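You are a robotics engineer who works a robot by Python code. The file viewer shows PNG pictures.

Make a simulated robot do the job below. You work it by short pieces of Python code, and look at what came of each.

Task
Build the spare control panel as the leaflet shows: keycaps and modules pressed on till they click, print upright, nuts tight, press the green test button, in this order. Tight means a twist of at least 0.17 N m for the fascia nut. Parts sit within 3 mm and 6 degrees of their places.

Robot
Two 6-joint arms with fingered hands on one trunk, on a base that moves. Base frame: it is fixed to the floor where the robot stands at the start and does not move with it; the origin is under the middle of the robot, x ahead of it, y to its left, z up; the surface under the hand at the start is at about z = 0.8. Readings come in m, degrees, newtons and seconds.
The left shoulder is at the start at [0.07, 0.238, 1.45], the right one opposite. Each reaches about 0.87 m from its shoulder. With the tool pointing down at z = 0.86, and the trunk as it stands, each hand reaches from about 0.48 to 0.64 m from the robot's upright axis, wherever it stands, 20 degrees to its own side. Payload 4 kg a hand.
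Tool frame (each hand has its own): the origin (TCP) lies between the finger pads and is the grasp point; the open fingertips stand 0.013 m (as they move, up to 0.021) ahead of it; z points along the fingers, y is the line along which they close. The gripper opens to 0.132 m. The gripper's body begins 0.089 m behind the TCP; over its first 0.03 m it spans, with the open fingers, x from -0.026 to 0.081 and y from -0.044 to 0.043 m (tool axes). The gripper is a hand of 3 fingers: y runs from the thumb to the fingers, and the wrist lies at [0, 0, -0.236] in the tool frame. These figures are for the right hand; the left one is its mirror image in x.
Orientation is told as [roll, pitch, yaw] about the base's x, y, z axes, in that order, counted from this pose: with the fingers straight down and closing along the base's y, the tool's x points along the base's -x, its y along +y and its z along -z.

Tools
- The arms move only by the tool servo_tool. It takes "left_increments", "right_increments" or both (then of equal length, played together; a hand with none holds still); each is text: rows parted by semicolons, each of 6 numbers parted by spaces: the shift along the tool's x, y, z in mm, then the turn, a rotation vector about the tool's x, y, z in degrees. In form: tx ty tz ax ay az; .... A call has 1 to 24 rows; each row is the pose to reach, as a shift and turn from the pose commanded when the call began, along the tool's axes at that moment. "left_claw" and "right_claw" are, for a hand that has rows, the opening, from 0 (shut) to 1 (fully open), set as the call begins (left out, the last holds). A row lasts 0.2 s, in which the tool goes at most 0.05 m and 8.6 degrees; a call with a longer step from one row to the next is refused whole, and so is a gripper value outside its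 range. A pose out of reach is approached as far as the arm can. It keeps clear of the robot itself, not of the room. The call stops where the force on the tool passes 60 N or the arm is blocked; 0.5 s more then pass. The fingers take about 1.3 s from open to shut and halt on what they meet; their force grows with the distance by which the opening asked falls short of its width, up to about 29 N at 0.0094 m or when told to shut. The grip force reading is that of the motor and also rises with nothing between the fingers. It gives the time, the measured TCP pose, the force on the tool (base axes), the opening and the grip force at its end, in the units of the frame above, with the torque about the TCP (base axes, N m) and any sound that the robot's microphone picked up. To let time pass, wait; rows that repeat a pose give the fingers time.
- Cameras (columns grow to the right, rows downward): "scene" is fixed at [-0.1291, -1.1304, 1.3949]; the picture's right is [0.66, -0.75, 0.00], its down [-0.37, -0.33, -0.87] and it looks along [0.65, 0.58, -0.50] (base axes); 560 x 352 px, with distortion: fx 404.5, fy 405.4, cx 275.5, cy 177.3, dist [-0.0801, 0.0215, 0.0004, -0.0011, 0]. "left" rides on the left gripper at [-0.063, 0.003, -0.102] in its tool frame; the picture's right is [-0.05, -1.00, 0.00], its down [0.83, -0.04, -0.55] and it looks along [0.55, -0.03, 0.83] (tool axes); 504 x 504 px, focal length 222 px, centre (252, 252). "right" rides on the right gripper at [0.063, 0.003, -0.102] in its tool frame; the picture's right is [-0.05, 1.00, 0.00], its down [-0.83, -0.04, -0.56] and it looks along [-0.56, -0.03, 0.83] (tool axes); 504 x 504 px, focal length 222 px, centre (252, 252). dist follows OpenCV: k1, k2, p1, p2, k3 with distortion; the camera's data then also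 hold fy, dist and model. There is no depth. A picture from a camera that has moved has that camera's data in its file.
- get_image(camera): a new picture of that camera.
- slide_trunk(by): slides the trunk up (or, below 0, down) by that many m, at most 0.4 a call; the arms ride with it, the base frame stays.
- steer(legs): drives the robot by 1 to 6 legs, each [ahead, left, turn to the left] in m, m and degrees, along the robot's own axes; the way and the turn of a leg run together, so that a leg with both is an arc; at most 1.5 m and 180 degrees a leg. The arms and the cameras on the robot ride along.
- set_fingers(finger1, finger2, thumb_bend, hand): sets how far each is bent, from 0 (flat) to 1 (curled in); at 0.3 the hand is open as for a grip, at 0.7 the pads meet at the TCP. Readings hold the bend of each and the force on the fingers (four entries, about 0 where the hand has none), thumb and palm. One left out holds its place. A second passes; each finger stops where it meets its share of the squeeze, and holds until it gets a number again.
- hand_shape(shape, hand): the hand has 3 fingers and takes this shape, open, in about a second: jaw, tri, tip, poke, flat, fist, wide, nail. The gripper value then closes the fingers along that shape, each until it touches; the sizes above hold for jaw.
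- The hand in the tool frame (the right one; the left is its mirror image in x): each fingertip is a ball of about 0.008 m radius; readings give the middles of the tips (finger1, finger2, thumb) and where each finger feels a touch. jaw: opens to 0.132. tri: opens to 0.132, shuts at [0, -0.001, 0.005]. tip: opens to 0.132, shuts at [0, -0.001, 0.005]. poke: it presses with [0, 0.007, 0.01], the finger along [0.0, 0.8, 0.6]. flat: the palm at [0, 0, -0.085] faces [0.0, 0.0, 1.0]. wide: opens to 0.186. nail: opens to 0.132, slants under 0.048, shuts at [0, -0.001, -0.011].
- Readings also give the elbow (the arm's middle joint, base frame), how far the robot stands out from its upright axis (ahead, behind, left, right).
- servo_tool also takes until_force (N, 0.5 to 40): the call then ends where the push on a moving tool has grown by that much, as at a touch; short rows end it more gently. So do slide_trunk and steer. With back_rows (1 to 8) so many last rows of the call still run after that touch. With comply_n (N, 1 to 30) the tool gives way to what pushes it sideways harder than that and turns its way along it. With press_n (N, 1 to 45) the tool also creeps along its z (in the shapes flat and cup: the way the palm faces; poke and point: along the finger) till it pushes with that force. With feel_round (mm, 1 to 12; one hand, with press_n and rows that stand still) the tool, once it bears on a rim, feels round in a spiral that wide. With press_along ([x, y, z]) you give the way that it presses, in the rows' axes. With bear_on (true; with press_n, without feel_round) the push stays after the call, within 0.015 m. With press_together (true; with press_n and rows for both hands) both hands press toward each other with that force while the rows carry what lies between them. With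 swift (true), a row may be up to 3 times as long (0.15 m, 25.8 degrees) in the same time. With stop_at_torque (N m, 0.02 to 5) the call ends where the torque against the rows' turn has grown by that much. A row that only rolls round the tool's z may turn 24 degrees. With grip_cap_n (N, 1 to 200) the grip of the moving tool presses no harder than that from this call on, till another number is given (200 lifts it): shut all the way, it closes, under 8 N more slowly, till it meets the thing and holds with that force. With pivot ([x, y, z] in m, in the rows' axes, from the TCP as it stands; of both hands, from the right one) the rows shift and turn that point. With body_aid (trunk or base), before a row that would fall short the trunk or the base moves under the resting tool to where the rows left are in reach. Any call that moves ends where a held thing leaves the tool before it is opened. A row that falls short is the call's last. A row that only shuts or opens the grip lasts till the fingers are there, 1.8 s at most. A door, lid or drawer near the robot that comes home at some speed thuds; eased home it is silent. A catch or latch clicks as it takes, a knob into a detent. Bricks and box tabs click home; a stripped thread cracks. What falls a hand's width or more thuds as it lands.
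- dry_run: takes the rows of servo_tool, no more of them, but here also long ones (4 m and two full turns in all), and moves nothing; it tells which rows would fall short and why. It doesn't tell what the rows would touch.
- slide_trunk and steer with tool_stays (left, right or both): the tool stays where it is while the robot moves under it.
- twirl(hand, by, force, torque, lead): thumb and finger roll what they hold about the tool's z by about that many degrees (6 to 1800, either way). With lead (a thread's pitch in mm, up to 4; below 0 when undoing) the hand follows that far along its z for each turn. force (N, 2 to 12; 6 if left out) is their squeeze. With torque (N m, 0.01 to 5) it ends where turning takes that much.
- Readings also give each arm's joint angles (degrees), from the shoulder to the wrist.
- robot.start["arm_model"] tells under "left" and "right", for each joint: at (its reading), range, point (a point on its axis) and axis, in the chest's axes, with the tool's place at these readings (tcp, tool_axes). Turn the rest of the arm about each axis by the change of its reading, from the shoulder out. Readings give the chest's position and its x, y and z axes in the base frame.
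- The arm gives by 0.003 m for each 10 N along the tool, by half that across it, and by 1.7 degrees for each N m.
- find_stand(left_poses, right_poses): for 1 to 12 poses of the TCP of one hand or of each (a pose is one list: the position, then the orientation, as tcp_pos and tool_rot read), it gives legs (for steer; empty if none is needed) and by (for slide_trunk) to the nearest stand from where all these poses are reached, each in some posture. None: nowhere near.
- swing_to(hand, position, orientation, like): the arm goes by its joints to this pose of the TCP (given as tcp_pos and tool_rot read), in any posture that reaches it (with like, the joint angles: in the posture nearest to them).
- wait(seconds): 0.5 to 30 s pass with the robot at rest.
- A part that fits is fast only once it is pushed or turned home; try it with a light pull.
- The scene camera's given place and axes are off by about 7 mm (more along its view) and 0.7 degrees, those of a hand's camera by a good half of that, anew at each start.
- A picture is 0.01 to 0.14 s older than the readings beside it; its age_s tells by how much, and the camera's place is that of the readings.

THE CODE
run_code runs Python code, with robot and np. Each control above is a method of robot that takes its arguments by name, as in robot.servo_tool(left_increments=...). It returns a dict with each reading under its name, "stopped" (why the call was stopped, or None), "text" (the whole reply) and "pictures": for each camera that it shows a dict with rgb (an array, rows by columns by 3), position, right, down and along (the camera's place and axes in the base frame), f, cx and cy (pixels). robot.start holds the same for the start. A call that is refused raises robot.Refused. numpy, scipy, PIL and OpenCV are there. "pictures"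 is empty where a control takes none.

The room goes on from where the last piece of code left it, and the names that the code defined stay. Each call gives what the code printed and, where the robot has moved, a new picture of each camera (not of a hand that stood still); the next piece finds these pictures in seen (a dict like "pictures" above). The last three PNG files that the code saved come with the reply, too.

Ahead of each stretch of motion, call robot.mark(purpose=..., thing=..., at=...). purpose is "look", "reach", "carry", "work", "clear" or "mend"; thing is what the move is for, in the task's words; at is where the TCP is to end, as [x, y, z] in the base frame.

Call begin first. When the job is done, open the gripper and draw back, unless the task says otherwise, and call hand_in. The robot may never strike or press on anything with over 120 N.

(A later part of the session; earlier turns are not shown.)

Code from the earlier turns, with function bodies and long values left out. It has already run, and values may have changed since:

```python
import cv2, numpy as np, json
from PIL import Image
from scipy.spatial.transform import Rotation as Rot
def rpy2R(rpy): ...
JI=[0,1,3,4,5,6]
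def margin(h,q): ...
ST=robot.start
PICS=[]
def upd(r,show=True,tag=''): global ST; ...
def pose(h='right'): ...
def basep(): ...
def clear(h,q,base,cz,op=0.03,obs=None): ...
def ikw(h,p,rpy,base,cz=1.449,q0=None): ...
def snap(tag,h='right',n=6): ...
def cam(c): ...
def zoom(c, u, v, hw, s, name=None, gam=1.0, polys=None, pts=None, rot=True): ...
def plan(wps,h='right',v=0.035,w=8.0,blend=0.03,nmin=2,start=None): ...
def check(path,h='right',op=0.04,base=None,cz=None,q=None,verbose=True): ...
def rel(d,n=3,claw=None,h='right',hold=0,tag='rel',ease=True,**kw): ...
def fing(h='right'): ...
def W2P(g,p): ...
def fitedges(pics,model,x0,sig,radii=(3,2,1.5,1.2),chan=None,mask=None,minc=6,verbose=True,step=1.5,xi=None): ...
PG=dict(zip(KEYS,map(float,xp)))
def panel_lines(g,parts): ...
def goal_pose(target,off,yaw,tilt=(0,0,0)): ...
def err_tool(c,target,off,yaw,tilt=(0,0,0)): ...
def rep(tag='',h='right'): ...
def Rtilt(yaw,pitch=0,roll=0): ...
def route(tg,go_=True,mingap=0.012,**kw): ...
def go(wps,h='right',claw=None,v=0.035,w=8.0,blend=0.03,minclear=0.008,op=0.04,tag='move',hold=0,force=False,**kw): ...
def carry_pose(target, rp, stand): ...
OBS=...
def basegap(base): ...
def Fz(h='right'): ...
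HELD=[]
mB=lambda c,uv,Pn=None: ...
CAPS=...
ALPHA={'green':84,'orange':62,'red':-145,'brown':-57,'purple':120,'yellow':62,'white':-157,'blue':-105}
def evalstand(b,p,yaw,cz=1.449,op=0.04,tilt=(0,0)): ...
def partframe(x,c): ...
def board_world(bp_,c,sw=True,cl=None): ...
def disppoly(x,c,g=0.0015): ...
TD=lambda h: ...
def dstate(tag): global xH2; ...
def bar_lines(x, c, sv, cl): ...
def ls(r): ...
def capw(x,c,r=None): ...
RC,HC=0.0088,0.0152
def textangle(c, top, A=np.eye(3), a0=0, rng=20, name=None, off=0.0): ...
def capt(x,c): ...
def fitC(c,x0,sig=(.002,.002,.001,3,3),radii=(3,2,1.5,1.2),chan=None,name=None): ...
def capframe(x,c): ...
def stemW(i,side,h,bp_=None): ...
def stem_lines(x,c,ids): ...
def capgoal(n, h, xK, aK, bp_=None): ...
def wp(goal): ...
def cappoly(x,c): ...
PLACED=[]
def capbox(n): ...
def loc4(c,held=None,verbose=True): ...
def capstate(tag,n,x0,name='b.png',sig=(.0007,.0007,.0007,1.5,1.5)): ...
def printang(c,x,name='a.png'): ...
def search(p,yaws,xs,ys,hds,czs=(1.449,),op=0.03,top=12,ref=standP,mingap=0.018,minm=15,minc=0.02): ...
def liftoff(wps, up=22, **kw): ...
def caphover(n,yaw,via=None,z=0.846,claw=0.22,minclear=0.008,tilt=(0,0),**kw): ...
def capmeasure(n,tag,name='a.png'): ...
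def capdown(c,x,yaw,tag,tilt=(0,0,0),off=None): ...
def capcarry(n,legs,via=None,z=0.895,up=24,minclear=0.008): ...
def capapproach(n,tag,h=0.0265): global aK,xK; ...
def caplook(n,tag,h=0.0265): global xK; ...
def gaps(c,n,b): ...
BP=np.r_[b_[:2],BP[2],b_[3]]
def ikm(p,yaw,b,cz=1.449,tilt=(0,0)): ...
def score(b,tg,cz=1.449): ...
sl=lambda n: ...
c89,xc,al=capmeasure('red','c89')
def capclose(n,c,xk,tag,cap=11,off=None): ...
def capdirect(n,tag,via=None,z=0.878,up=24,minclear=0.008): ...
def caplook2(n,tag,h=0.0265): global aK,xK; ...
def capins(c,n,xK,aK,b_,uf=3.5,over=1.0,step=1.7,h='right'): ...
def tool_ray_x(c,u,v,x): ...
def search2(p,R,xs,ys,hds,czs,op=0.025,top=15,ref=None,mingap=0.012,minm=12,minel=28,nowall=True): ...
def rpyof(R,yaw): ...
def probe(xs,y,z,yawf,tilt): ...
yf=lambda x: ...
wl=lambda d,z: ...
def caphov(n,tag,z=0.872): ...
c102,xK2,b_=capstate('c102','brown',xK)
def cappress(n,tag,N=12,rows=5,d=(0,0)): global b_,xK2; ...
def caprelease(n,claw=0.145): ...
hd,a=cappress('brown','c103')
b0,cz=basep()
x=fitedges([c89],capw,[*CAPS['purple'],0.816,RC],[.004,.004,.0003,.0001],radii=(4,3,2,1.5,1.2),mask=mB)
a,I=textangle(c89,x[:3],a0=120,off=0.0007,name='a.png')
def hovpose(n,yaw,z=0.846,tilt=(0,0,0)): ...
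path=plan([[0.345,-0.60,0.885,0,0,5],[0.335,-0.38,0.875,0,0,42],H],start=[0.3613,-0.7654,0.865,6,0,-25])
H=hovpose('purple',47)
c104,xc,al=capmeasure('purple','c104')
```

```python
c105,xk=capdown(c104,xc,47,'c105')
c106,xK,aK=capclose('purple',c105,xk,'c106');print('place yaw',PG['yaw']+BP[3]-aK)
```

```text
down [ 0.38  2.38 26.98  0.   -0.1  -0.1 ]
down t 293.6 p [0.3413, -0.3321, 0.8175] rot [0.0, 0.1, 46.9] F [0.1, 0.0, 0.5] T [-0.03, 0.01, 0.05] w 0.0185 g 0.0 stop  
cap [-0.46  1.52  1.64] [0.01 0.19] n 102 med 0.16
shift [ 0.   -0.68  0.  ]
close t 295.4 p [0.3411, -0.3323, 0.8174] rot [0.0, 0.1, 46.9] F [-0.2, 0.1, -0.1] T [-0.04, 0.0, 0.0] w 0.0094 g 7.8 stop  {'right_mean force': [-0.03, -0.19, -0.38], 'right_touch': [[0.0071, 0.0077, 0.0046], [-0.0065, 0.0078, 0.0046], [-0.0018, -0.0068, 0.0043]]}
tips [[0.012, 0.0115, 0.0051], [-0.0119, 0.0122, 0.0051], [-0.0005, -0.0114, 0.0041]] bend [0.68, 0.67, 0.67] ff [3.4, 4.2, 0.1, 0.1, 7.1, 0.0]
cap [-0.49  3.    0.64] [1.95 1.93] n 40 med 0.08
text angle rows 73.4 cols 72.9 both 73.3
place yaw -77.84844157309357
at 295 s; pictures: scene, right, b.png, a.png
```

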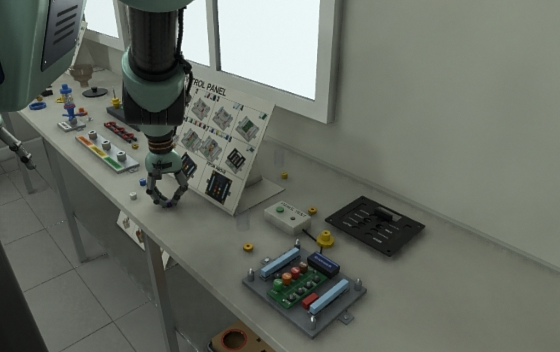

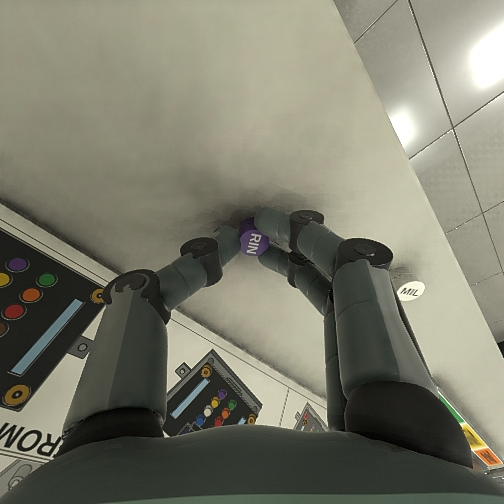

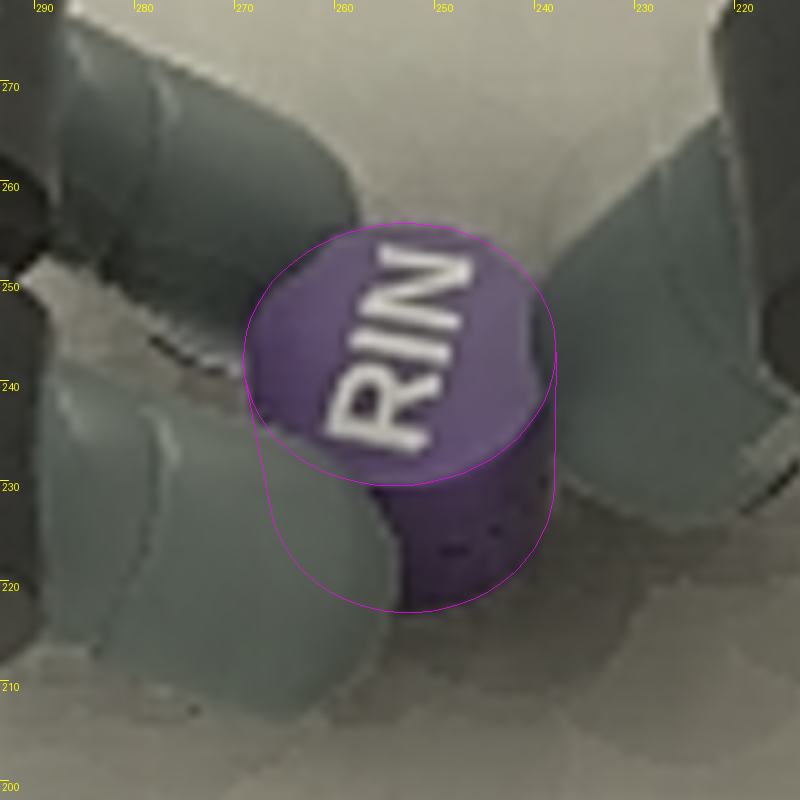

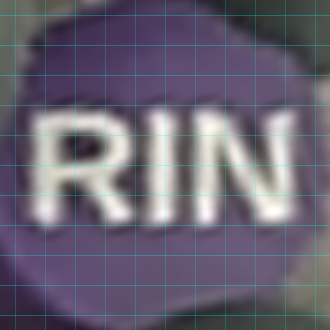

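```python
c107,b_=capdirect('purple','c107',via=[[0.332,-0.38,0.872,0,0,35]],z=0.876)
zoom(c107,250,200,(150,130),3.3,polys=panel_lines(PG,c107['parts'])+board_world(b_,c107),name='c.png',gam=0.8)
```

```text
[  0.288  -0.794   0.856   1.5    -0.3   -77.852]
rows 21 ik err 0.0 [] joint margin 12 clear (0.055, 'f', 10) q end [-52.  44. 114.  29. -57.  59.]
carry t 300.9 p [0.2885, -0.7961, 0.8549] rot [1.5, -0.5, -77.6] F [-0.2, -0.1, -0.6] T [0.03, 0.0, 0.02] w 0.0085 g 8.6 stop  {'right_mean force': [-0.06, 0.08, 0.1], 'right_touch': [[0.0059, 0.0087, 0.0055], [-0.0087, 0.0086, 0.0056], [-0.0018, -0.0057, 0.0043]]}
tips [[0.012, 0.0115, 0.0051], [-0.0122, 0.012, 0.0049], [-0.0005, -0.0114, 0.0041]] bend [0.68, 0.67, 0.68] ff [4.0, 6.6, 0.1, 0.0, 8.1, 0.0]
cap [-0.37  2.93  0.58] [ 1.87 -0.27] n 39 med 0.11
text angle rows 72.1 cols 71.5 both 72.0
loc dp [1.05 0.93 0.97] [-0.05  0.03  0.03] n 426 med 0.22
board [-0.2   0.29 -0.02] 0.34
err [ 1.71 -1.27  0.79 -0.42  0.84 -1.02]
finger gaps [('green', 0, 5.1), ('yellow', 1, 2.9)] ball heights [25.5 25.6 25.7]
at 301 s; pictures: scene, right, b.png, a.png, c.png
```

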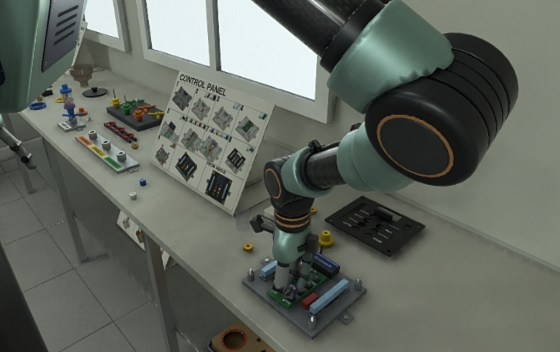

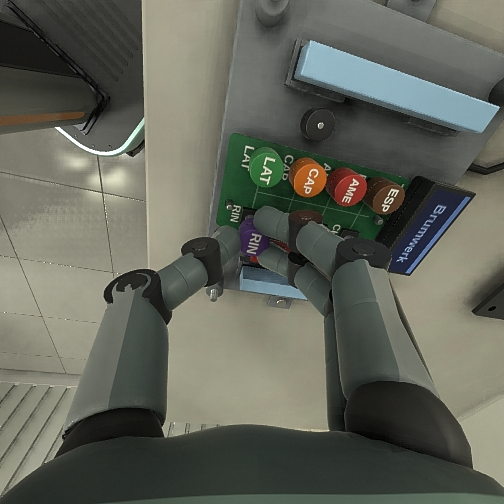

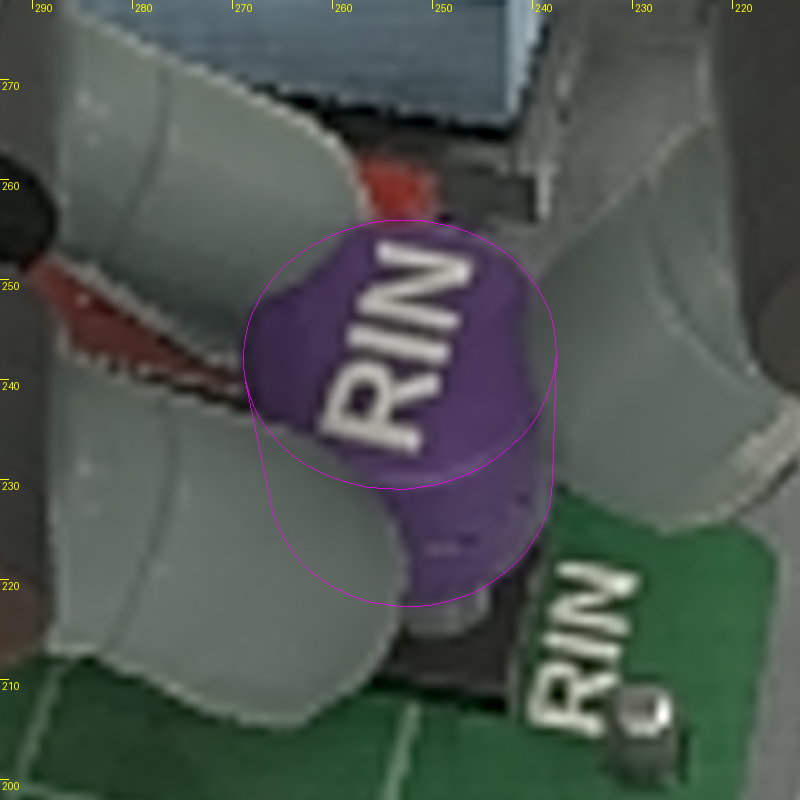

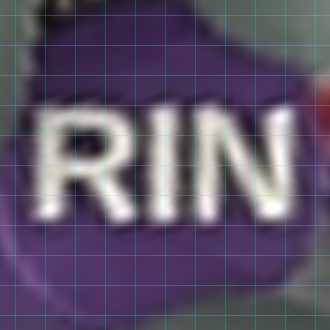

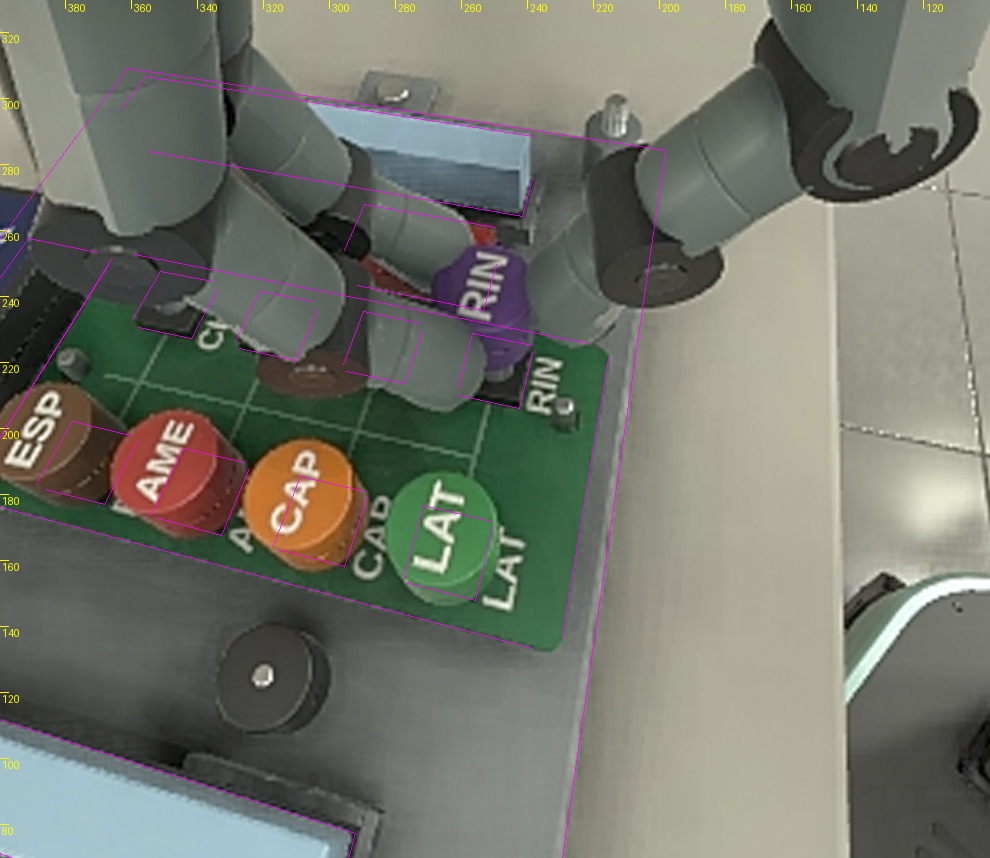

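```python
def capseat(n,c,b,tag):
    global xK2,b_
    r=capins(c,n,xK,aK,b);h1=r.get('heard')
    c2,xK2,b_=capstate(tag+'i',n,xK);a=printang(c2,xK2)
    o,A=capframe(xK2,c2);hf=W2P(PG,o-A[:,2]*HC)[0,2]
    if hf<0.019 and abs(a)<3 and h1!='pop':
        hd,a=cappress(n,tag+'p')
        if 'snap' in (hd,h1) and hd!='pop' and abs(a)<4: caprelease(n,0.15);return True
    return False
print(capseat('purple',c107,b_,'c108'))
```

```text
height 12.5 first [ 1.71 -1.26  0.57 -0.42  0.84 -1.02]
insert t 303.1 p [0.2867, -0.794, 0.8443] rot [2.1, 0.4, -76.7] F [-0.2, -1.4, 2.0] T [0.0, 0.0, -0.02] w 0.0087 g 11.1 stop  {'right_touch': [[0.0062, 0.0077, 0.0046], [-0.0076, 0.009, 0.0051], [-0.001, -0.0064, 0.0041]]}
cap [-0.45  3.06  0.09] [ 1.77 -0.46] n 37 med 0.08
loc dp [0.93 1.   0.03] [-0.04  0.01  0.13] n 408 med 0.19
board [-0.33  0.33 -0.01] 0.29
top-stem [-0.12  0.62 31.49] foot-stem [-0.03  0.62 16.29] tilt [-0.3 -0. ] tool axes [0.7  0.75]
text angle rows 0.6 cols 0.0 both 0.5
press t 304.4 p [0.2853, -0.7927, 0.8401] rot [2.3, 0.3, -76.6] F [0.9, -4.7, 12.5] T [-0.04, -0.06, 0.01] w 0.0092 g 11.0 stop  {'right_mean force': [0.32, -2.98, 8.33], 'right_touch': [[0.006, 0.0082, 0.0049], [-0.0076, 0.0094, 0.0054], [-0.0002, -0.0051, 0.0038]], 'heard': 'snap'}
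tips [[0.0116, 0.0112, 0.0054], [-0.0116, 0.0132, 0.0047], [0.0006, -0.0114, 0.0028]] bend [0.69, 0.67, 0.68] ff [4.7, 11.9, 0.0, 0.1, 12.4, 0.0]
cap [-0.84  3.48 -1.07] [ 2.41 -0.1 ] n 39 med 0.16
loc dp [ 1.93 -0.67  1.54] [-0.03  0.01  0.1 ] n 403 med 0.21
board [-0.41  0.35 -0.01] 0.27
top-stem [ 0.09 -0.07 30.  ] foot-stem [ 0.04 -0.04 14.8 ] tilt [ 0.2 -0.1] tool axes [0.02 0.62]
text angle rows 0.6 cols 0.2 both 0.5
release t 305.9 p [0.2859, -0.7916, 0.8409] rot [2.1, 0.4, -76.6] F [0.2, 0.2, 1.2] T [-0.01, -0.04, -0.02] w 0.0193 g 0.1 stop  {'right_touch': [None, [-0.0102, 0.0234, 0.0089], None]}
tips [[0.0112, 0.0167, 0.0046], [-0.0122, 0.0176, 0.0036], [-0.0002, -0.0159, 0.004]] bend [0.65, 0.64, 0.65] ff [0.0, 1.1, 0.0, 0.0, 0.0, 0.0]
True
at 306 s; pictures: scene, right, b.png, a.png
```

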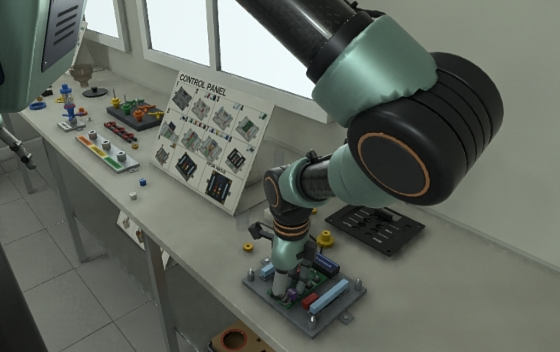

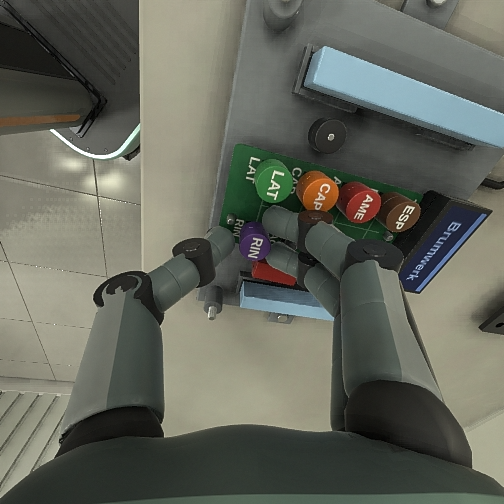

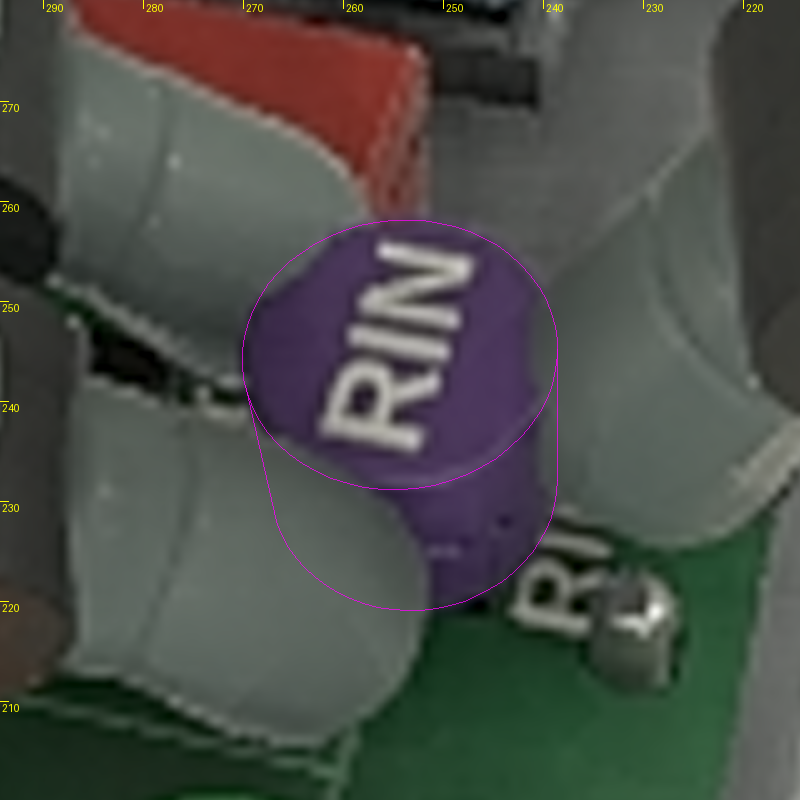

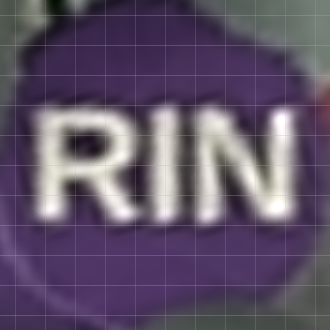

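```python
T={c['tag']:c for c in PICS}
m=(OBS[:,0]>0.38)&(OBS[:,0]<0.76)&(OBS[:,1]<-0.36)&(OBS[:,1]>-0.56);Q=OBS[m];print(len(Q))
c_=snap('rel_purple')
def ov(c,u,v,hw,s):
    k=cam(c);ok=(Q-k['position'])@k['along']>0.02;return np.array(zoom(c,u,v,hw,s,pts=Q[ok][::2],rot=False))
dr=[c for c in PICS if c['tag'] in('c100','c61','look_red','over_red')]
ims=[ov(c,252,220,(252,220),1.6) for c in dr]
Image.fromarray(np.vstack([np.hstack(ims[:2]),np.hstack(ims[2:4])])).save('a.png')
for c in (T['c100'],T['over_red'],T['grip_red']): x=fitedges([c],capw,[0.660,-0.460,0.816,RC],[.004,.004,.0003,.0001],radii=(6,5,4,3,2,1.5,1.2),mask=mB)
a,I=textangle(T['grip_red'],x[:3],a0=62,off=0.0007)
```

```text
634
fit [ 0.66   -0.4602  0.816   0.0088] sd [0.004  0.0006 0.0003 0.0001] n 1 med 0.0 inl 1.0
fit [ 0.6596 -0.4594  0.816   0.0089] sd [0.0001 0.0001 0.0002 0.    ] n 58 med 0.07 inl 1.0
fit [ 0.6595 -0.459   0.8161  0.0089] sd [0.0001 0.0001 0.0002 0.    ] n 65 med 0.07 inl 1.0
text angle rows 63.0 cols 63.2 both 63.0
at 306 s; pictures: a.png
```

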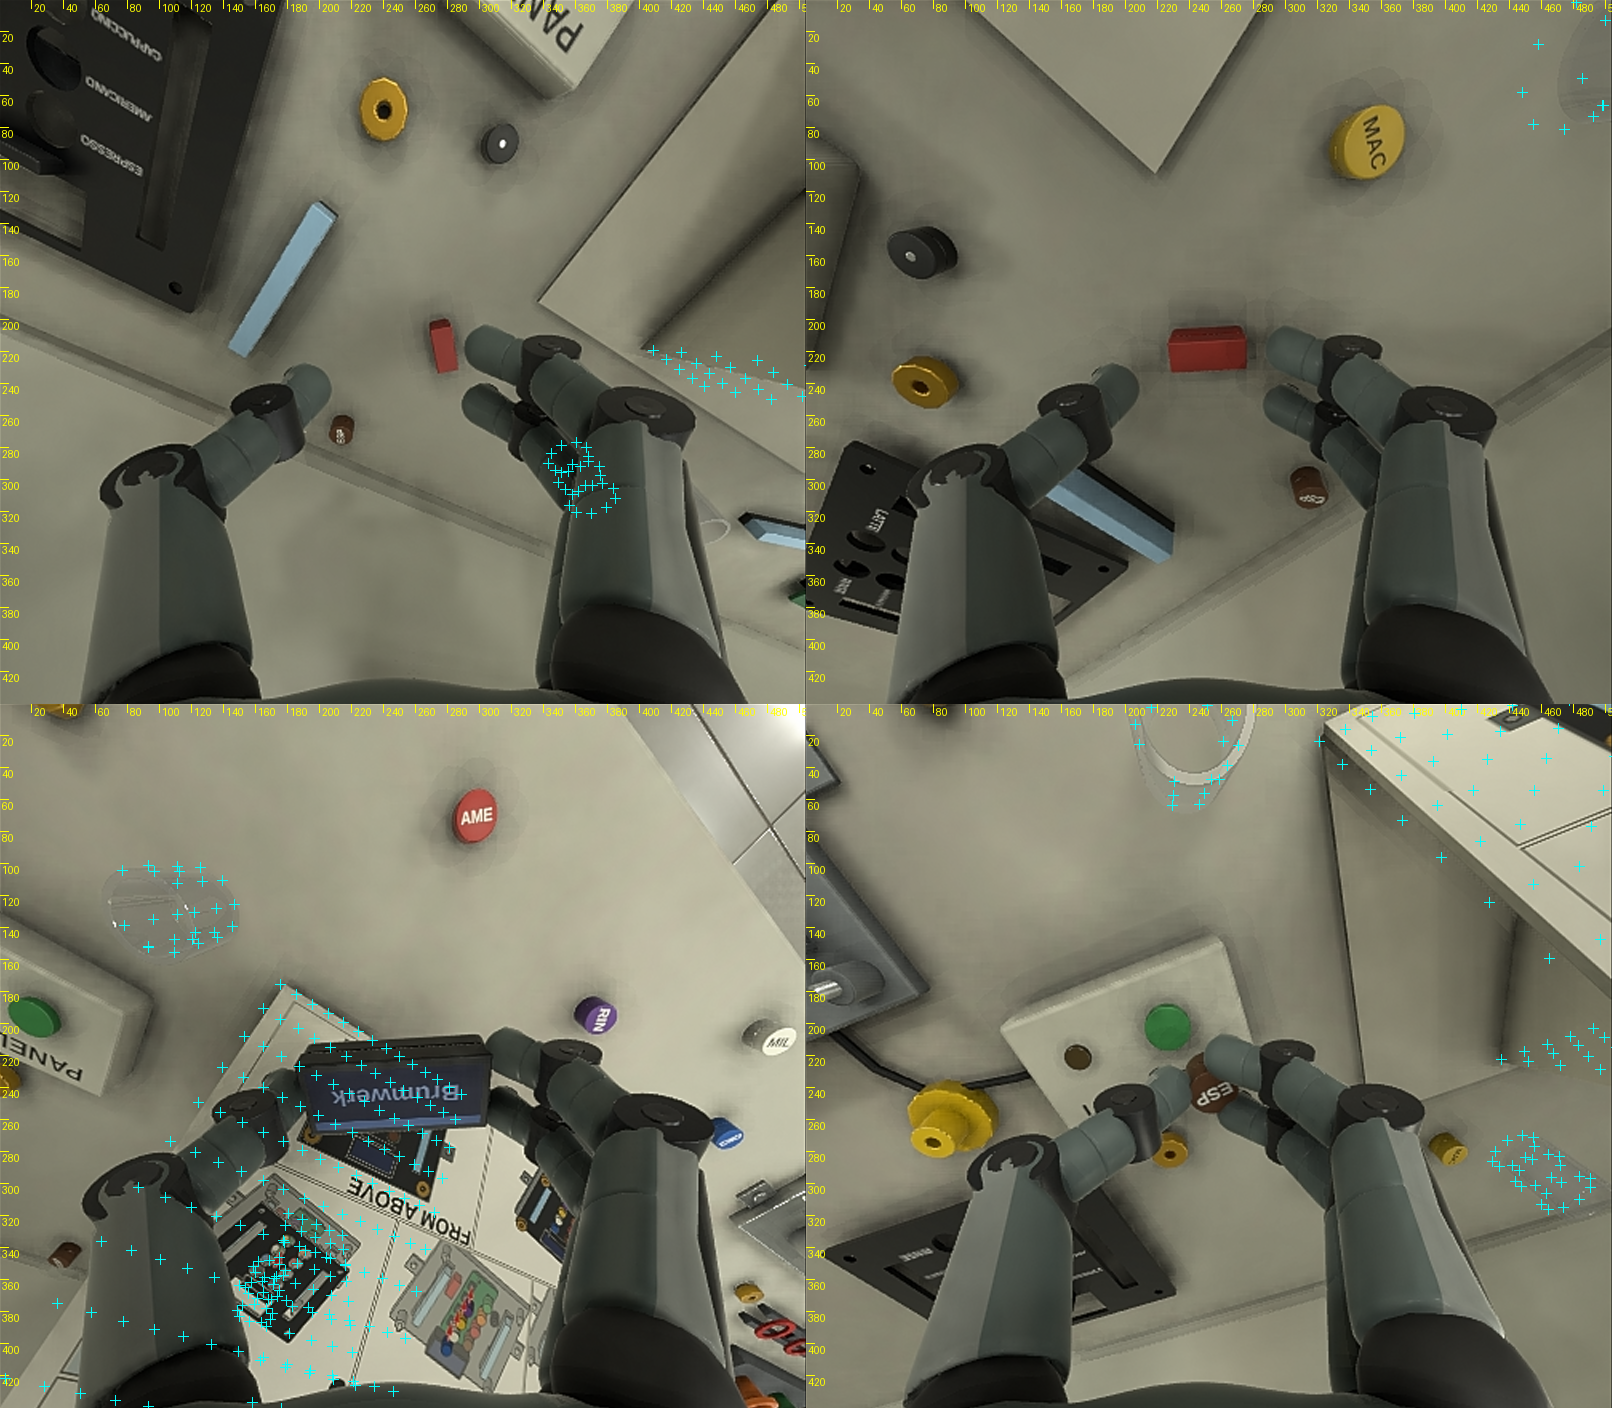

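```python
CAPS['yellow']=(0.6595,-0.459);ALPHA['yellow']=63
def Rw(yaw,lx,ly):
    # wrist leaning lx deg toward +x, ly deg toward +y
    return Rot.from_rotvec([-ly,lx,0],degrees=True).as_matrix()@rpy2R([0,0,yaw])
near=OBS[(OBS[:,1]<-0.15)&(OBS[:,1]>-0.7)]
out=[];import time as _t;t0=_t.time()
for yaw in (46,-78,-96):
  for lx,ly in ((0,0),(4,-4),(0,-6),(6,0)):
    R=Rw(yaw,lx,ly);p=np.r_[CAPS['yellow'],0.816]-R@[0,0.0024,0.0012]
    for (x,y) in ((-0.04,-0.62),(0.0,-0.62),(-0.04,-0.70),(0.0,-0.70),(0.02,-0.70),(-0.01,-0.78),(0.02,-0.78),(-0.06,-0.56)):
      for hd in (58,68,78):
        b=np.array([x,y,hd],float);g=basegap(b)
        if g<0.012: continue
        q,e=ikw('right',p,R,b,1.449)
        if e>1 or margin('right',q)<12 or q[3]<25: continue
        c=clear('right',q,b,1.449,0.02,near);out.append((float(c[0]),c[1],yaw,(lx,ly),(x,y,hd),round(margin('right',q)),round(float(g),3),q[JI].round().astype(int).tolist()))
out.sort(key=lambda t:-t[0]);print(len(out),_t.time()-t0)
for o in out[:25]: print(o)
print();
for o in [o for o in out if o[3]==(0,0)][:6]: print(o)
```

```text
88 7.375355958938599
(0.026, 'fore2', 46, (4, -4), (0.0, -0.62, 78), 49, 0.053, [-6, 47, 51, 64, -59, -94])
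(0.026, 'fore2', 46, (4, -4), (0.02, -0.7, 78), 44, 0.027, [7, 40, 46, 51, -64, -90])
(0.024, 'fore2', 46, (6, 0), (0.0, -0.62, 78), 44, 0.053, [0, 45, 46, 60, -65, -95])
(0.024, 'fore2', 46, (6, 0), (0.02, -0.7, 78), 37, 0.027, [13, 39, 39, 47, -68, -93])
(0.023, 'fore2', -96, (4, -4), (0.0, -0.62, 78), 50, 0.053, [-7, 47, 52, 64, -59, 49])
(0.023, 'fore2', -96, (4, -4), (0.02, -0.7, 78), 46, 0.027, [6, 40, 48, 51, -64, 53])
(0.022, 'fore2', 46, (6, 0), (0.0, -0.7, 78), 24, 0.047, [22, 38, 26, 46, -65, -100])
(0.022, 'fore2', -96, (6, 0), (0.0, -0.62, 78), 45, 0.053, [-1, 45, 47, 59, -65, 48])
(0.021, 'fore2', 46, (4, -4), (0.0, -0.7, 78), 35, 0.047, [13, 40, 37, 51, -63, -96])
(0.021, 'fore2', 46, (0, -6), (0.0, -0.62, 78), 54, 0.053, [-12, 48, 57, 63, -54, -89])
(0.021, 'fore2', 46, (0, -6), (0.02, -0.7, 78), 52, 0.027, [1, 41, 54, 50, -60, -85])
(0.021, 'fore2', -96, (6, 0), (0.02, -0.7, 78), 39, 0.027, [12, 38, 41, 47, -68, 51])
(0.019, 'fore2', -96, (4, -4), (0.0, -0.7, 78), 37, 0.047, [12, 40, 39, 51, -63, 47])
(0.019, 'fore2', -96, (6, 0), (0.0, -0.7, 78), 27, 0.047, [20, 38, 29, 46, -66, 44])
(0.018, 'f', -78, (4, -4), (0.0, -0.62, 78), 50, 0.053, [-7, 47, 52, 64, -59, 31])
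(0.018, 'f', -78, (4, -4), (0.0, -0.7, 78), 37, 0.047, [11, 40, 39, 51, -63, 29])
(0.018, 'f', -78, (4, -4), (0.02, -0.7, 78), 46, 0.027, [6, 40, 48, 51, -64, 35])
(0.018, 'fore2', -78, (0, -6), (0.0, -0.62, 78), 53, 0.053, [-13, 48, 59, 63, -54, 37])
(0.018, 'fore2', -78, (0, -6), (0.02, -0.7, 78), 53, 0.027, [1, 40, 55, 50, -60, 40])
(0.017, 'fore2', 46, (0, -6), (0.02, -0.78, 78), 32, 0.021, [22, 33, 34, 39, -60, -90])
(0.017, 'fore2', -96, (0, -6), (0.0, -0.62, 78), 53, 0.053, [-13, 48, 59, 63, -54, 55])
(0.017, 'fore2', -96, (0, -6), (0.02, -0.7, 78), 53, 0.027, [1, 40, 55, 50, -60, 58])
(0.016, 'fore2', 46, (4, -4), (-0.04, -0.62, 78), 29, 0.093, [8, 46, 31, 63, -60, -108])
(0.016, 'fore2', 46, (4, -4), (0.0, -0.62, 68), 43, 0.021, [12, 37, 45, 46, -66, -98])
(0.016, 'fore2', 46, (0, -6), (0.0, -0.7, 78), 45, 0.047, [6, 41, 47, 51, -59, -90])

(0.013, 'fore2', 46, (0, 0), (0.0, -0.62, 78), 53, 0.053, [-7, 46, 55, 55, -60, -86])
(0.011, 'fore2', 46, (0, 0), (0.02, -0.7, 78), 48, 0.027, [7, 38, 50, 43, -66, -84])
(0.011, 'fore2', -78, (0, 0), (0.0, -0.62, 78), 54, 0.053, [-8, 46, 57, 55, -61, 39])
(0.011, 'fore2', -96, (0, 0), (0.0, -0.62, 78), 54, 0.053, [-8, 46, 57, 54, -61, 57])
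(0.008, 'fore2', 46, (0, 0), (0.0, -0.7, 78), 40, 0.047, [11, 39, 42, 43, -64, -89])
(0.008, 'fore2', -78, (0, 0), (0.02, -0.7, 78), 49, 0.027, [6, 38, 51, 42, -66, 41])
at 306 s; pictures: none, as the robot has not moved
```

```python
RY=Rtilt(43,roll=-6);print((-RY[:,2]).round(3));rY=rpyof(RY,43);pY=np.r_[CAPS['yellow'],0.816]-RY@[0,0.0024,0.001]
for b in ((0.008,-0.62,72),(0.012,-0.62,74),(0.015,-0.63,76),(0.02,-0.65,77),(0.02,-0.61,77)):
    b=np.array(b,float);s0=[0.49,-0.585,0.874,0,0,0];q0_,e=ikw('right',np.array(s0[:3]),s0[3:],b,1.449)
    wps=[[0.58,-0.583,0.868,2,0,12],[0.655,-0.55,0.862,*rY[:2],32],[*(pY+[0,0,0.028]),*rY],[*pY,*rY]]
    path=plan(wps,start=s0,v=0.02);print(b,round(float(basegap(b)),3),q0_[JI].round());check(path,op=0.02,base=b,cz=1.449,q=q0_)
```

```text
[ 0.071 -0.076  0.995]
[ 0.008 -0.62  72.   ] 0.025 [-52.  60. 110.  44. -51.   4.]
rows 15 ik err 0.0 [] joint margin 15 clear (0.022, 'fore2', 14) q end [  2.  41.  51.  54. -64. -91.]
[ 0.012 -0.62  74.   ] 0.027 [-56.  63. 110.  43. -47.   9.]
rows 15 ik err 0.0 [] joint margin 10 clear (0.025, 'fore2', 14) q end [ -2.  43.  53.  57. -62. -89.]
[ 0.015 -0.63  76.   ] 0.03 [-58.  64. 111.  43. -45.  13.]
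rows 15 ik err 0.0 [] joint margin 8 clear (0.028, 'f', 0) q end [ -4.  44.  54.  59. -61. -88.]
[ 0.02 -0.65 77.  ] 0.027 [-55.  61. 111.  42. -49.  12.]
rows 15 ik err 0.0 [] joint margin 11 clear (0.028, 'f', 0) q end [ -3.  43.  54.  58. -62. -86.]
[ 0.02 -0.61 77.  ] 0.03 [-65.  68. 112.  39. -38.  21.]
rows 15 ik err 14.5 [(1, 8), (2, 14), (3, 9)] joint margin 0 clear (0.024, 'f', 1) q end [-11.  47.  58.  64. -58. -86.]
at 306 s; pictures: none, as the robot has not moved
```

```python
standY=(0.02,-0.65,77)
robot.mark(purpose='reach',thing='yellow keycap',at=[float(pY[0]),float(pY[1]),float(pY[2])])
cp=carry_pose([0.485,-0.588,0.876],[0,0,-22],standY);print(np.round(cp,3))
r=liftoff([cp],up=24)
r=route([standY])
```

```text
[  0.331  -0.812   0.876   0.      0.    -48.1  ]
rows 8 ik err 0.0 [] joint margin 11 clear (0.216, 'cam', 0) q end [-55.  60. 112.  41. -49.  34.]
lift t 308.1 p [0.332, -0.8139, 0.8772] rot [0.0, 0.3, -48.1] F [-0.2, 0.7, -0.2] T [0.0, -0.02, -0.01] w 0.0205 g 0.0 stop  
legs [[0.0722, -0.1163, 26.1]] gap 0.027 (np.float64(0.037), 'f') (np.float64(0.39), 't') hand ends [ 0.4876 -0.5883]
drive t 309.9 p [0.4855, -0.5876, 0.8773] rot [0.1, 0.3, -21.8] F [-1.1, 0.1, 0.0] T [-0.02, -0.03, 0.01] w 0.0205 g 0.1 stop  
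base [0.0199, -0.6454, 77.3] [0.0174, -0.6505, 1.4499] [-57.3, 63.5, 0.0, 112.2, 42.0, -46.3, 36.6]
at 310 s; pictures: scene, right, left
```

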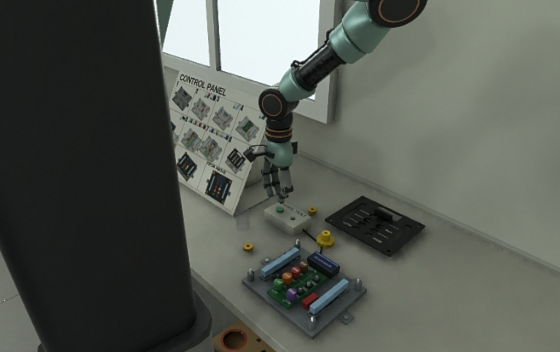

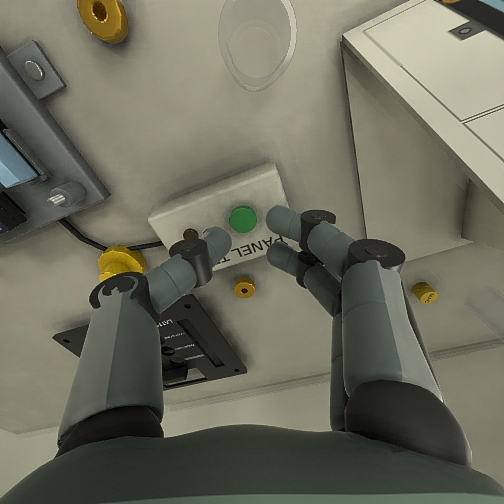

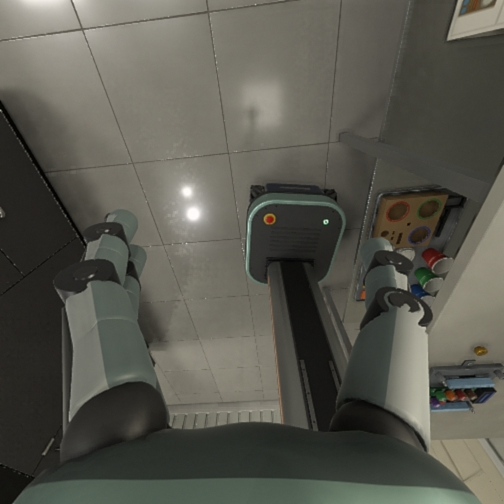

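```python
print(ST['t'],ST['right_tcp_pos'],ST['right_tool_rot'],PLACED)
wps=[[0.58,-0.583,0.868,2,0,5],[0.655,-0.55,0.862,*rY[:2],30],[*(pY+[0,0,0.028]),*rY]]
r=go(wps,v=0.03,op=0.02,hold=1,tag='reach',blend=0.02,minclear=0.015)
c109,xc,al=capmeasure('yellow','c109');fing()
```

```text
309.9 [0.4855, -0.5876, 0.8773] [0.1, 0.3, -21.8] ['green', 'orange', 'red', 'brown', 'purple']
rows 11 ik err 0.0 [] joint margin 8 clear (0.032, 'f', 0) q end [ -9.  48.  63.  62. -63. -81.]
reach t 313.1 p [0.6625, -0.4597, 0.8443] rot [5.8, 0.0, 43.1] F [-0.1, 0.0, 0.0] T [0.0, 0.03, -0.03] w 0.0205 g 0.0 stop  
fit [ 0.6599 -0.4594  0.8158  0.0089] sd [0.0001 0.0001 0.0003 0.0001] n 54 med 0.1 inl 0.96
text angle rows 63.8 cols 84.4 both 63.7
tips [[0.012, 0.0177, 0.0046], [-0.0117, 0.0182, 0.005], [0.0004, -0.0182, 0.0045]] bend [0.64, 0.64, 0.64] ff [0.0, 0.0, 0.0, 0.1, 0.0, 0.0]
at 313 s; pictures: scene, right, a.png
```

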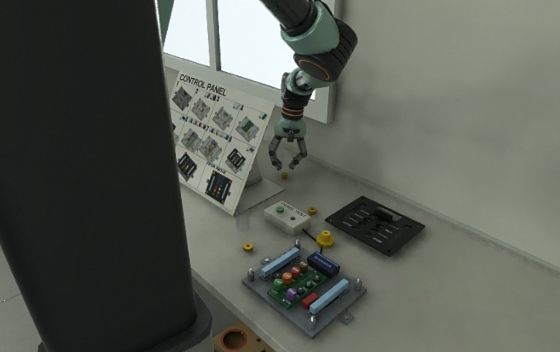

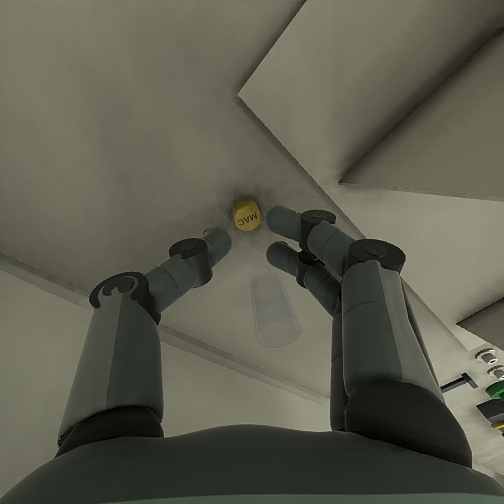

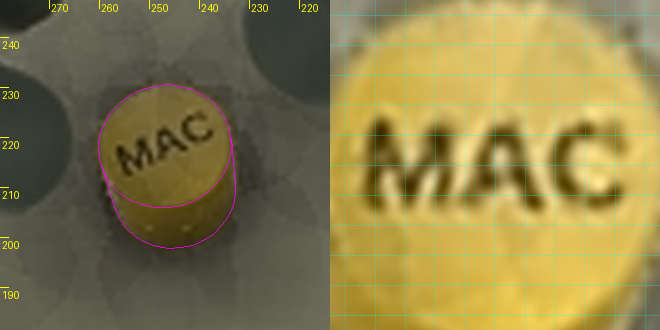

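```python
TILT=(5,0,0);offB=np.array([0,0.0022,0.0008])
e=err_tool(c109,xc[:3],offB,43,TILT);print(e.round(2));r=rel(e,n=4,hold=1,tag='down',until_force=4)
c110=snap('c110');xk=fitC(c110,np.r_[offB,5,0],sig=(.002,.002,.001,0.2,0.2))
if not r['stopped']:
    c111,xK,aK=capclose('yellow',c110,xk,'c111',off=offB);print('place yaw',PG['yaw']+BP[3]-aK)
```

```text
[ 1.71 -3.02 27.69  0.8  -0.01  0.1 ]
down t 314.7 p [0.661, -0.4601, 0.8184] rot [5.4, 0.2, 43.2] F [-0.5, 0.3, 0.0] T [-0.03, 0.0, 0.01] w 0.0205 g 0.0 stop  
cap [-0.49  0.76  0.88] [ 5.03 -0.03] n 102 med 0.09
shift [ 0.   -1.44  0.  ]
close t 316.0 p [0.6611, -0.4611, 0.816] rot [5.4, 0.2, 43.2] F [0.5, -0.3, 0.4] T [-0.01, 0.0, -0.01] w 0.0113 g 10.8 stop  {'right_mean force': [0.16, 0.1, 0.19], 'right_touch': [[0.0071, 0.0071, 0.0034], [-0.008, 0.0074, 0.0051], [-0.0017, -0.0054, 0.0035]]}
tips [[0.0125, 0.012, 0.0054], [-0.0115, 0.0116, 0.0053], [0.0003, -0.0126, 0.0025]] bend [0.68, 0.68, 0.67] ff [4.3, 4.3, 0.0, 0.0, 8.3, 0.0]
cap [-0.2   2.43 -0.08] [5.46 0.04] n 49 med 0.13
text angle rows 20.8 cols 38.8 both 20.8
place yaw -25.395668090027698
at 316 s; pictures: scene, right, b.png, a.png
```

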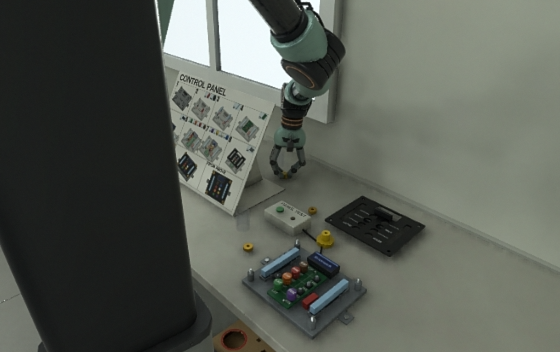

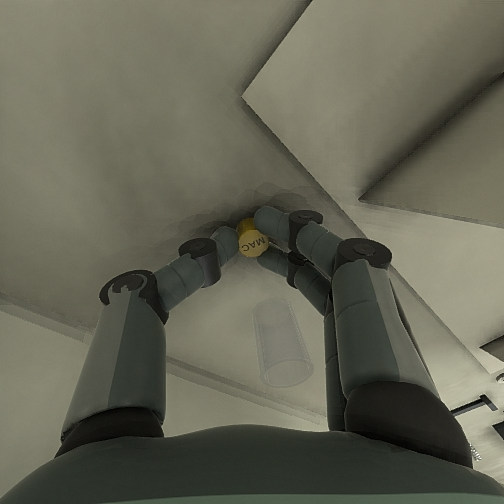

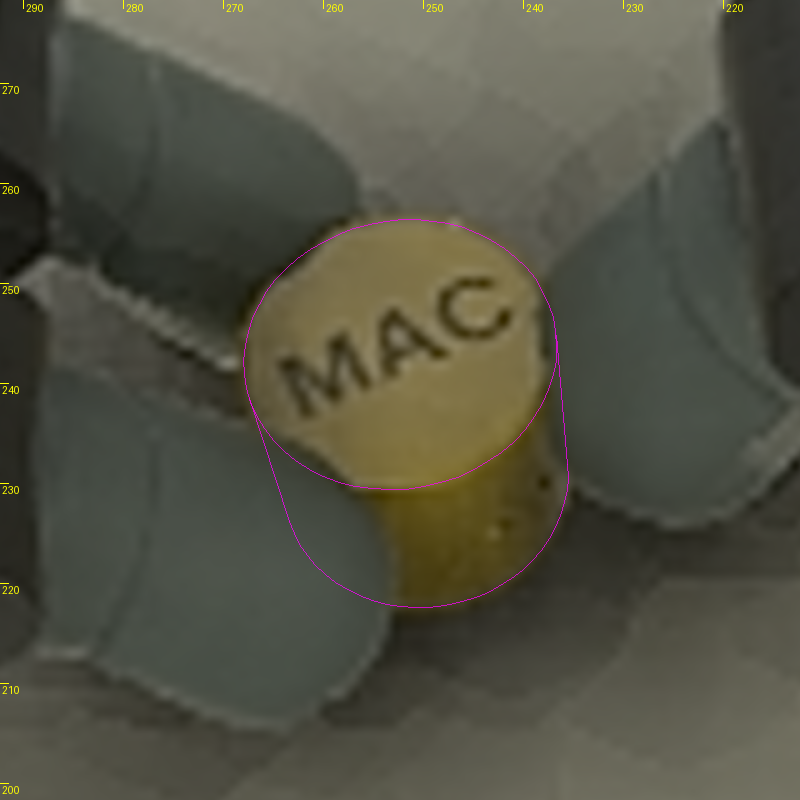

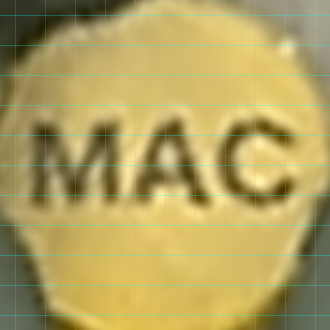

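```python
standS=(-0.065,-0.66,42)
W=wp(capgoal('yellow',0.027,xK,aK));robot.mark(purpose='carry',thing='yellow keycap',at=[float(W[0]),float(W[1]),0.8435])
cp=carry_pose([W[0],W[1],0.878],W[3:],standS);print(np.round(cp,3),W.round(3))
wps=[[0.657,-0.55,0.862,5.4,0,35],[0.58,-0.583,0.870,5.4,0,22],[0.487,-0.583,0.879,5.4,0,cp[5]]]
r=liftoff(wps,up=24,op=0.012,minclear=0.015,v=0.033,blend=0.02);fing()
c112=snap('c112');xK=fitC(c112,xK,name='b.png',sig=(.001,.001,.0007,2,2));o,A=capframe(xK,c112);aK,I=textangle(c112,o,A,a0=aK,name='a.png',off=0.0007,rng=15)
route([standS],go_=False)
```

```text
[ 0.409 -0.539  0.878  5.464 -0.037  9.903] [  0.314  -0.798   0.855   5.464  -0.037 -25.397]
rows 12 ik err 0.0 [] joint margin 3 clear (0.032, 'f', 0) q end [-62.  67. 112.  39. -36.  10.]
lift t 318.9 p [0.488, -0.5814, 0.8783] rot [5.3, -0.2, 9.6] F [0.4, -0.1, -0.8] T [-0.04, 0.01, 0.04] w 0.0113 g 10.5 stop  {'right_touch': [[0.0071, 0.0073, 0.0039], [-0.0066, 0.0078, 0.005], [-0.0012, -0.0062, 0.0031]]}
tips [[0.0118, 0.0106, 0.0043], [-0.0115, 0.0116, 0.0053], [0.0003, -0.0126, 0.0025]] bend [0.68, 0.68, 0.67] ff [4.1, 4.5, 0.1, 0.0, 7.8, 0.0]
cap [-0.05  2.56 -0.53] [6.54 0.16] n 37 med 0.06
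text angle rows 21.9 cols 20.9 both 21.7
legs [[-0.054, 0.0685, -35.3]] gap 0.018 (np.float64(0.037), 'f') (np.float64(0.285), 't') hand ends [ 0.3556 -0.8759]
at 319 s; pictures: scene, right, b.png, a.png
```

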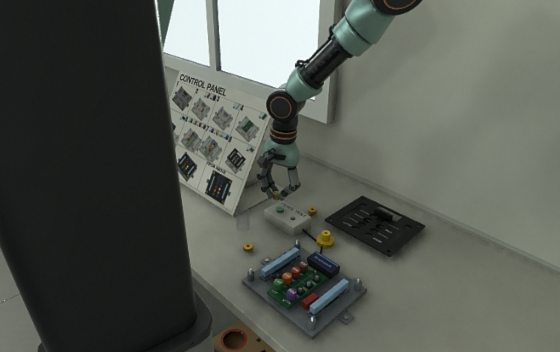

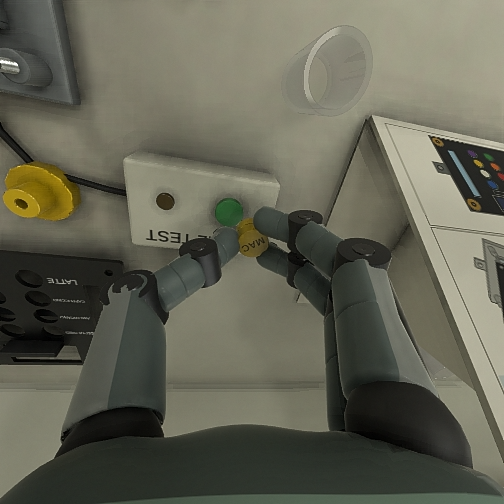

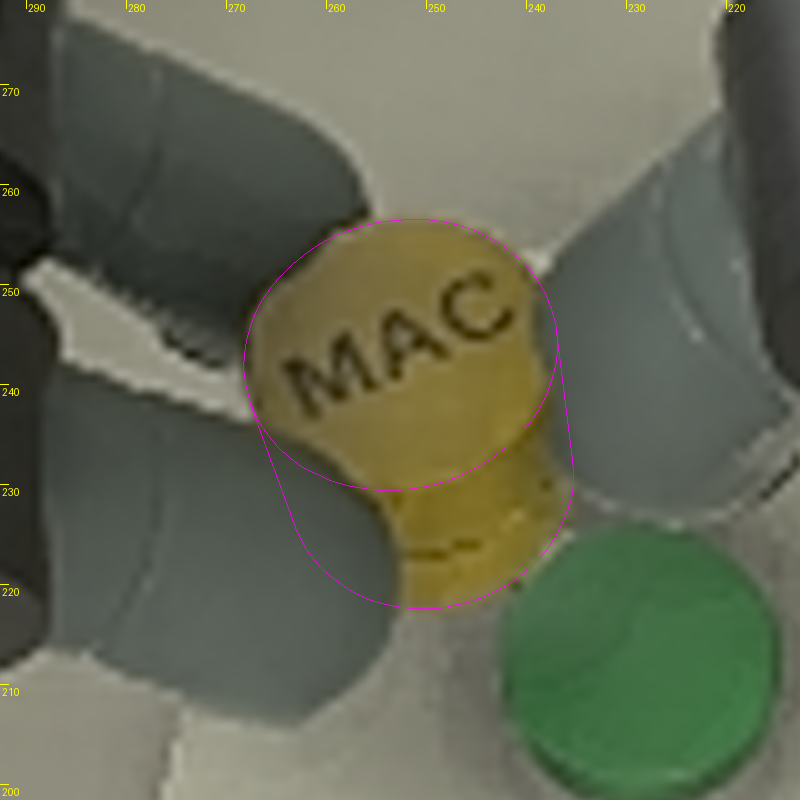

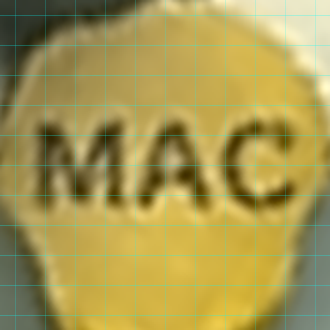

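```python
standS=(-0.095,-0.645,45)
r=route([standS])
c113,b_=caphov('yellow','c113',z=0.874)
zoom(c113,250,200,(150,130),3.3,polys=panel_lines(PG,c113['parts'])+board_world(b_,c113),name='c.png',gam=0.8)
```

```text
legs [[-0.0534, 0.1036, -32.3]] gap 0.028 (np.float64(0.037), 'f') (np.float64(0.332), 't') hand ends [ 0.3363 -0.8386]
drive t 321.0 p [0.3376, -0.838, 0.878] rot [5.1, 0.0, -22.2] F [0.2, 0.5, 0.4] T [0.01, 0.0, -0.02] w 0.0113 g 11.2 stop  {'right_touch': [[0.0071, 0.0067, 0.0045], [-0.007, 0.0078, 0.0049], [-0.0013, -0.0065, 0.0034]]}
base [-0.0991, -0.6498, 45.3] [-0.0934, -0.6479, 1.4492] [-62.2, 67.4, 0.0, 112.3, 38.9, -36.2, 10.9]
rows 4 ik err 0.0 [] joint margin 8 clear (0.216, 'f', 3) q end [-50.  46. 111.  33. -50.  -0.]
hover t 322.4 p [0.311, -0.7961, 0.8559] rot [6.8, -0.1, -26.0] F [0.4, -0.5, 0.0] T [-0.02, 0.02, 0.01] w 0.0113 g 10.7 stop  {'right_mean force': [0.04, 0.22, -0.4], 'right_touch': [[0.0072, 0.0071, 0.0049], [-0.0082, 0.0081, 0.0048], [-0.0013, -0.0059, 0.0045]]}
tips [[0.0117, 0.0106, 0.004], [-0.0115, 0.0116, 0.0053], [0.0003, -0.0126, 0.0025]] bend [0.68, 0.68, 0.67] ff [4.1, 4.6, 0.0, 0.0, 7.8, 0.0]
cap [ 0.12  2.5  -0.98] [6.17 0.1 ] n 36 med 0.07
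text angle rows 22.4 cols 4.0 both 22.3
loc dp [ 0.57 -0.63 -1.33] [0.05 0.01 0.02] n 410 med 0.26
board [-1.27  0.1  -0.03] 0.34
err [-1.31 -0.34  1.24  0.67 -0.14  0.93]
finger gaps [('purple', 0, 3.8), ('white', 1, -1.0)] ball heights [25.6 24.4 24.6]
at 322 s; pictures: scene, right, left, b.png, a.png, c.png
```

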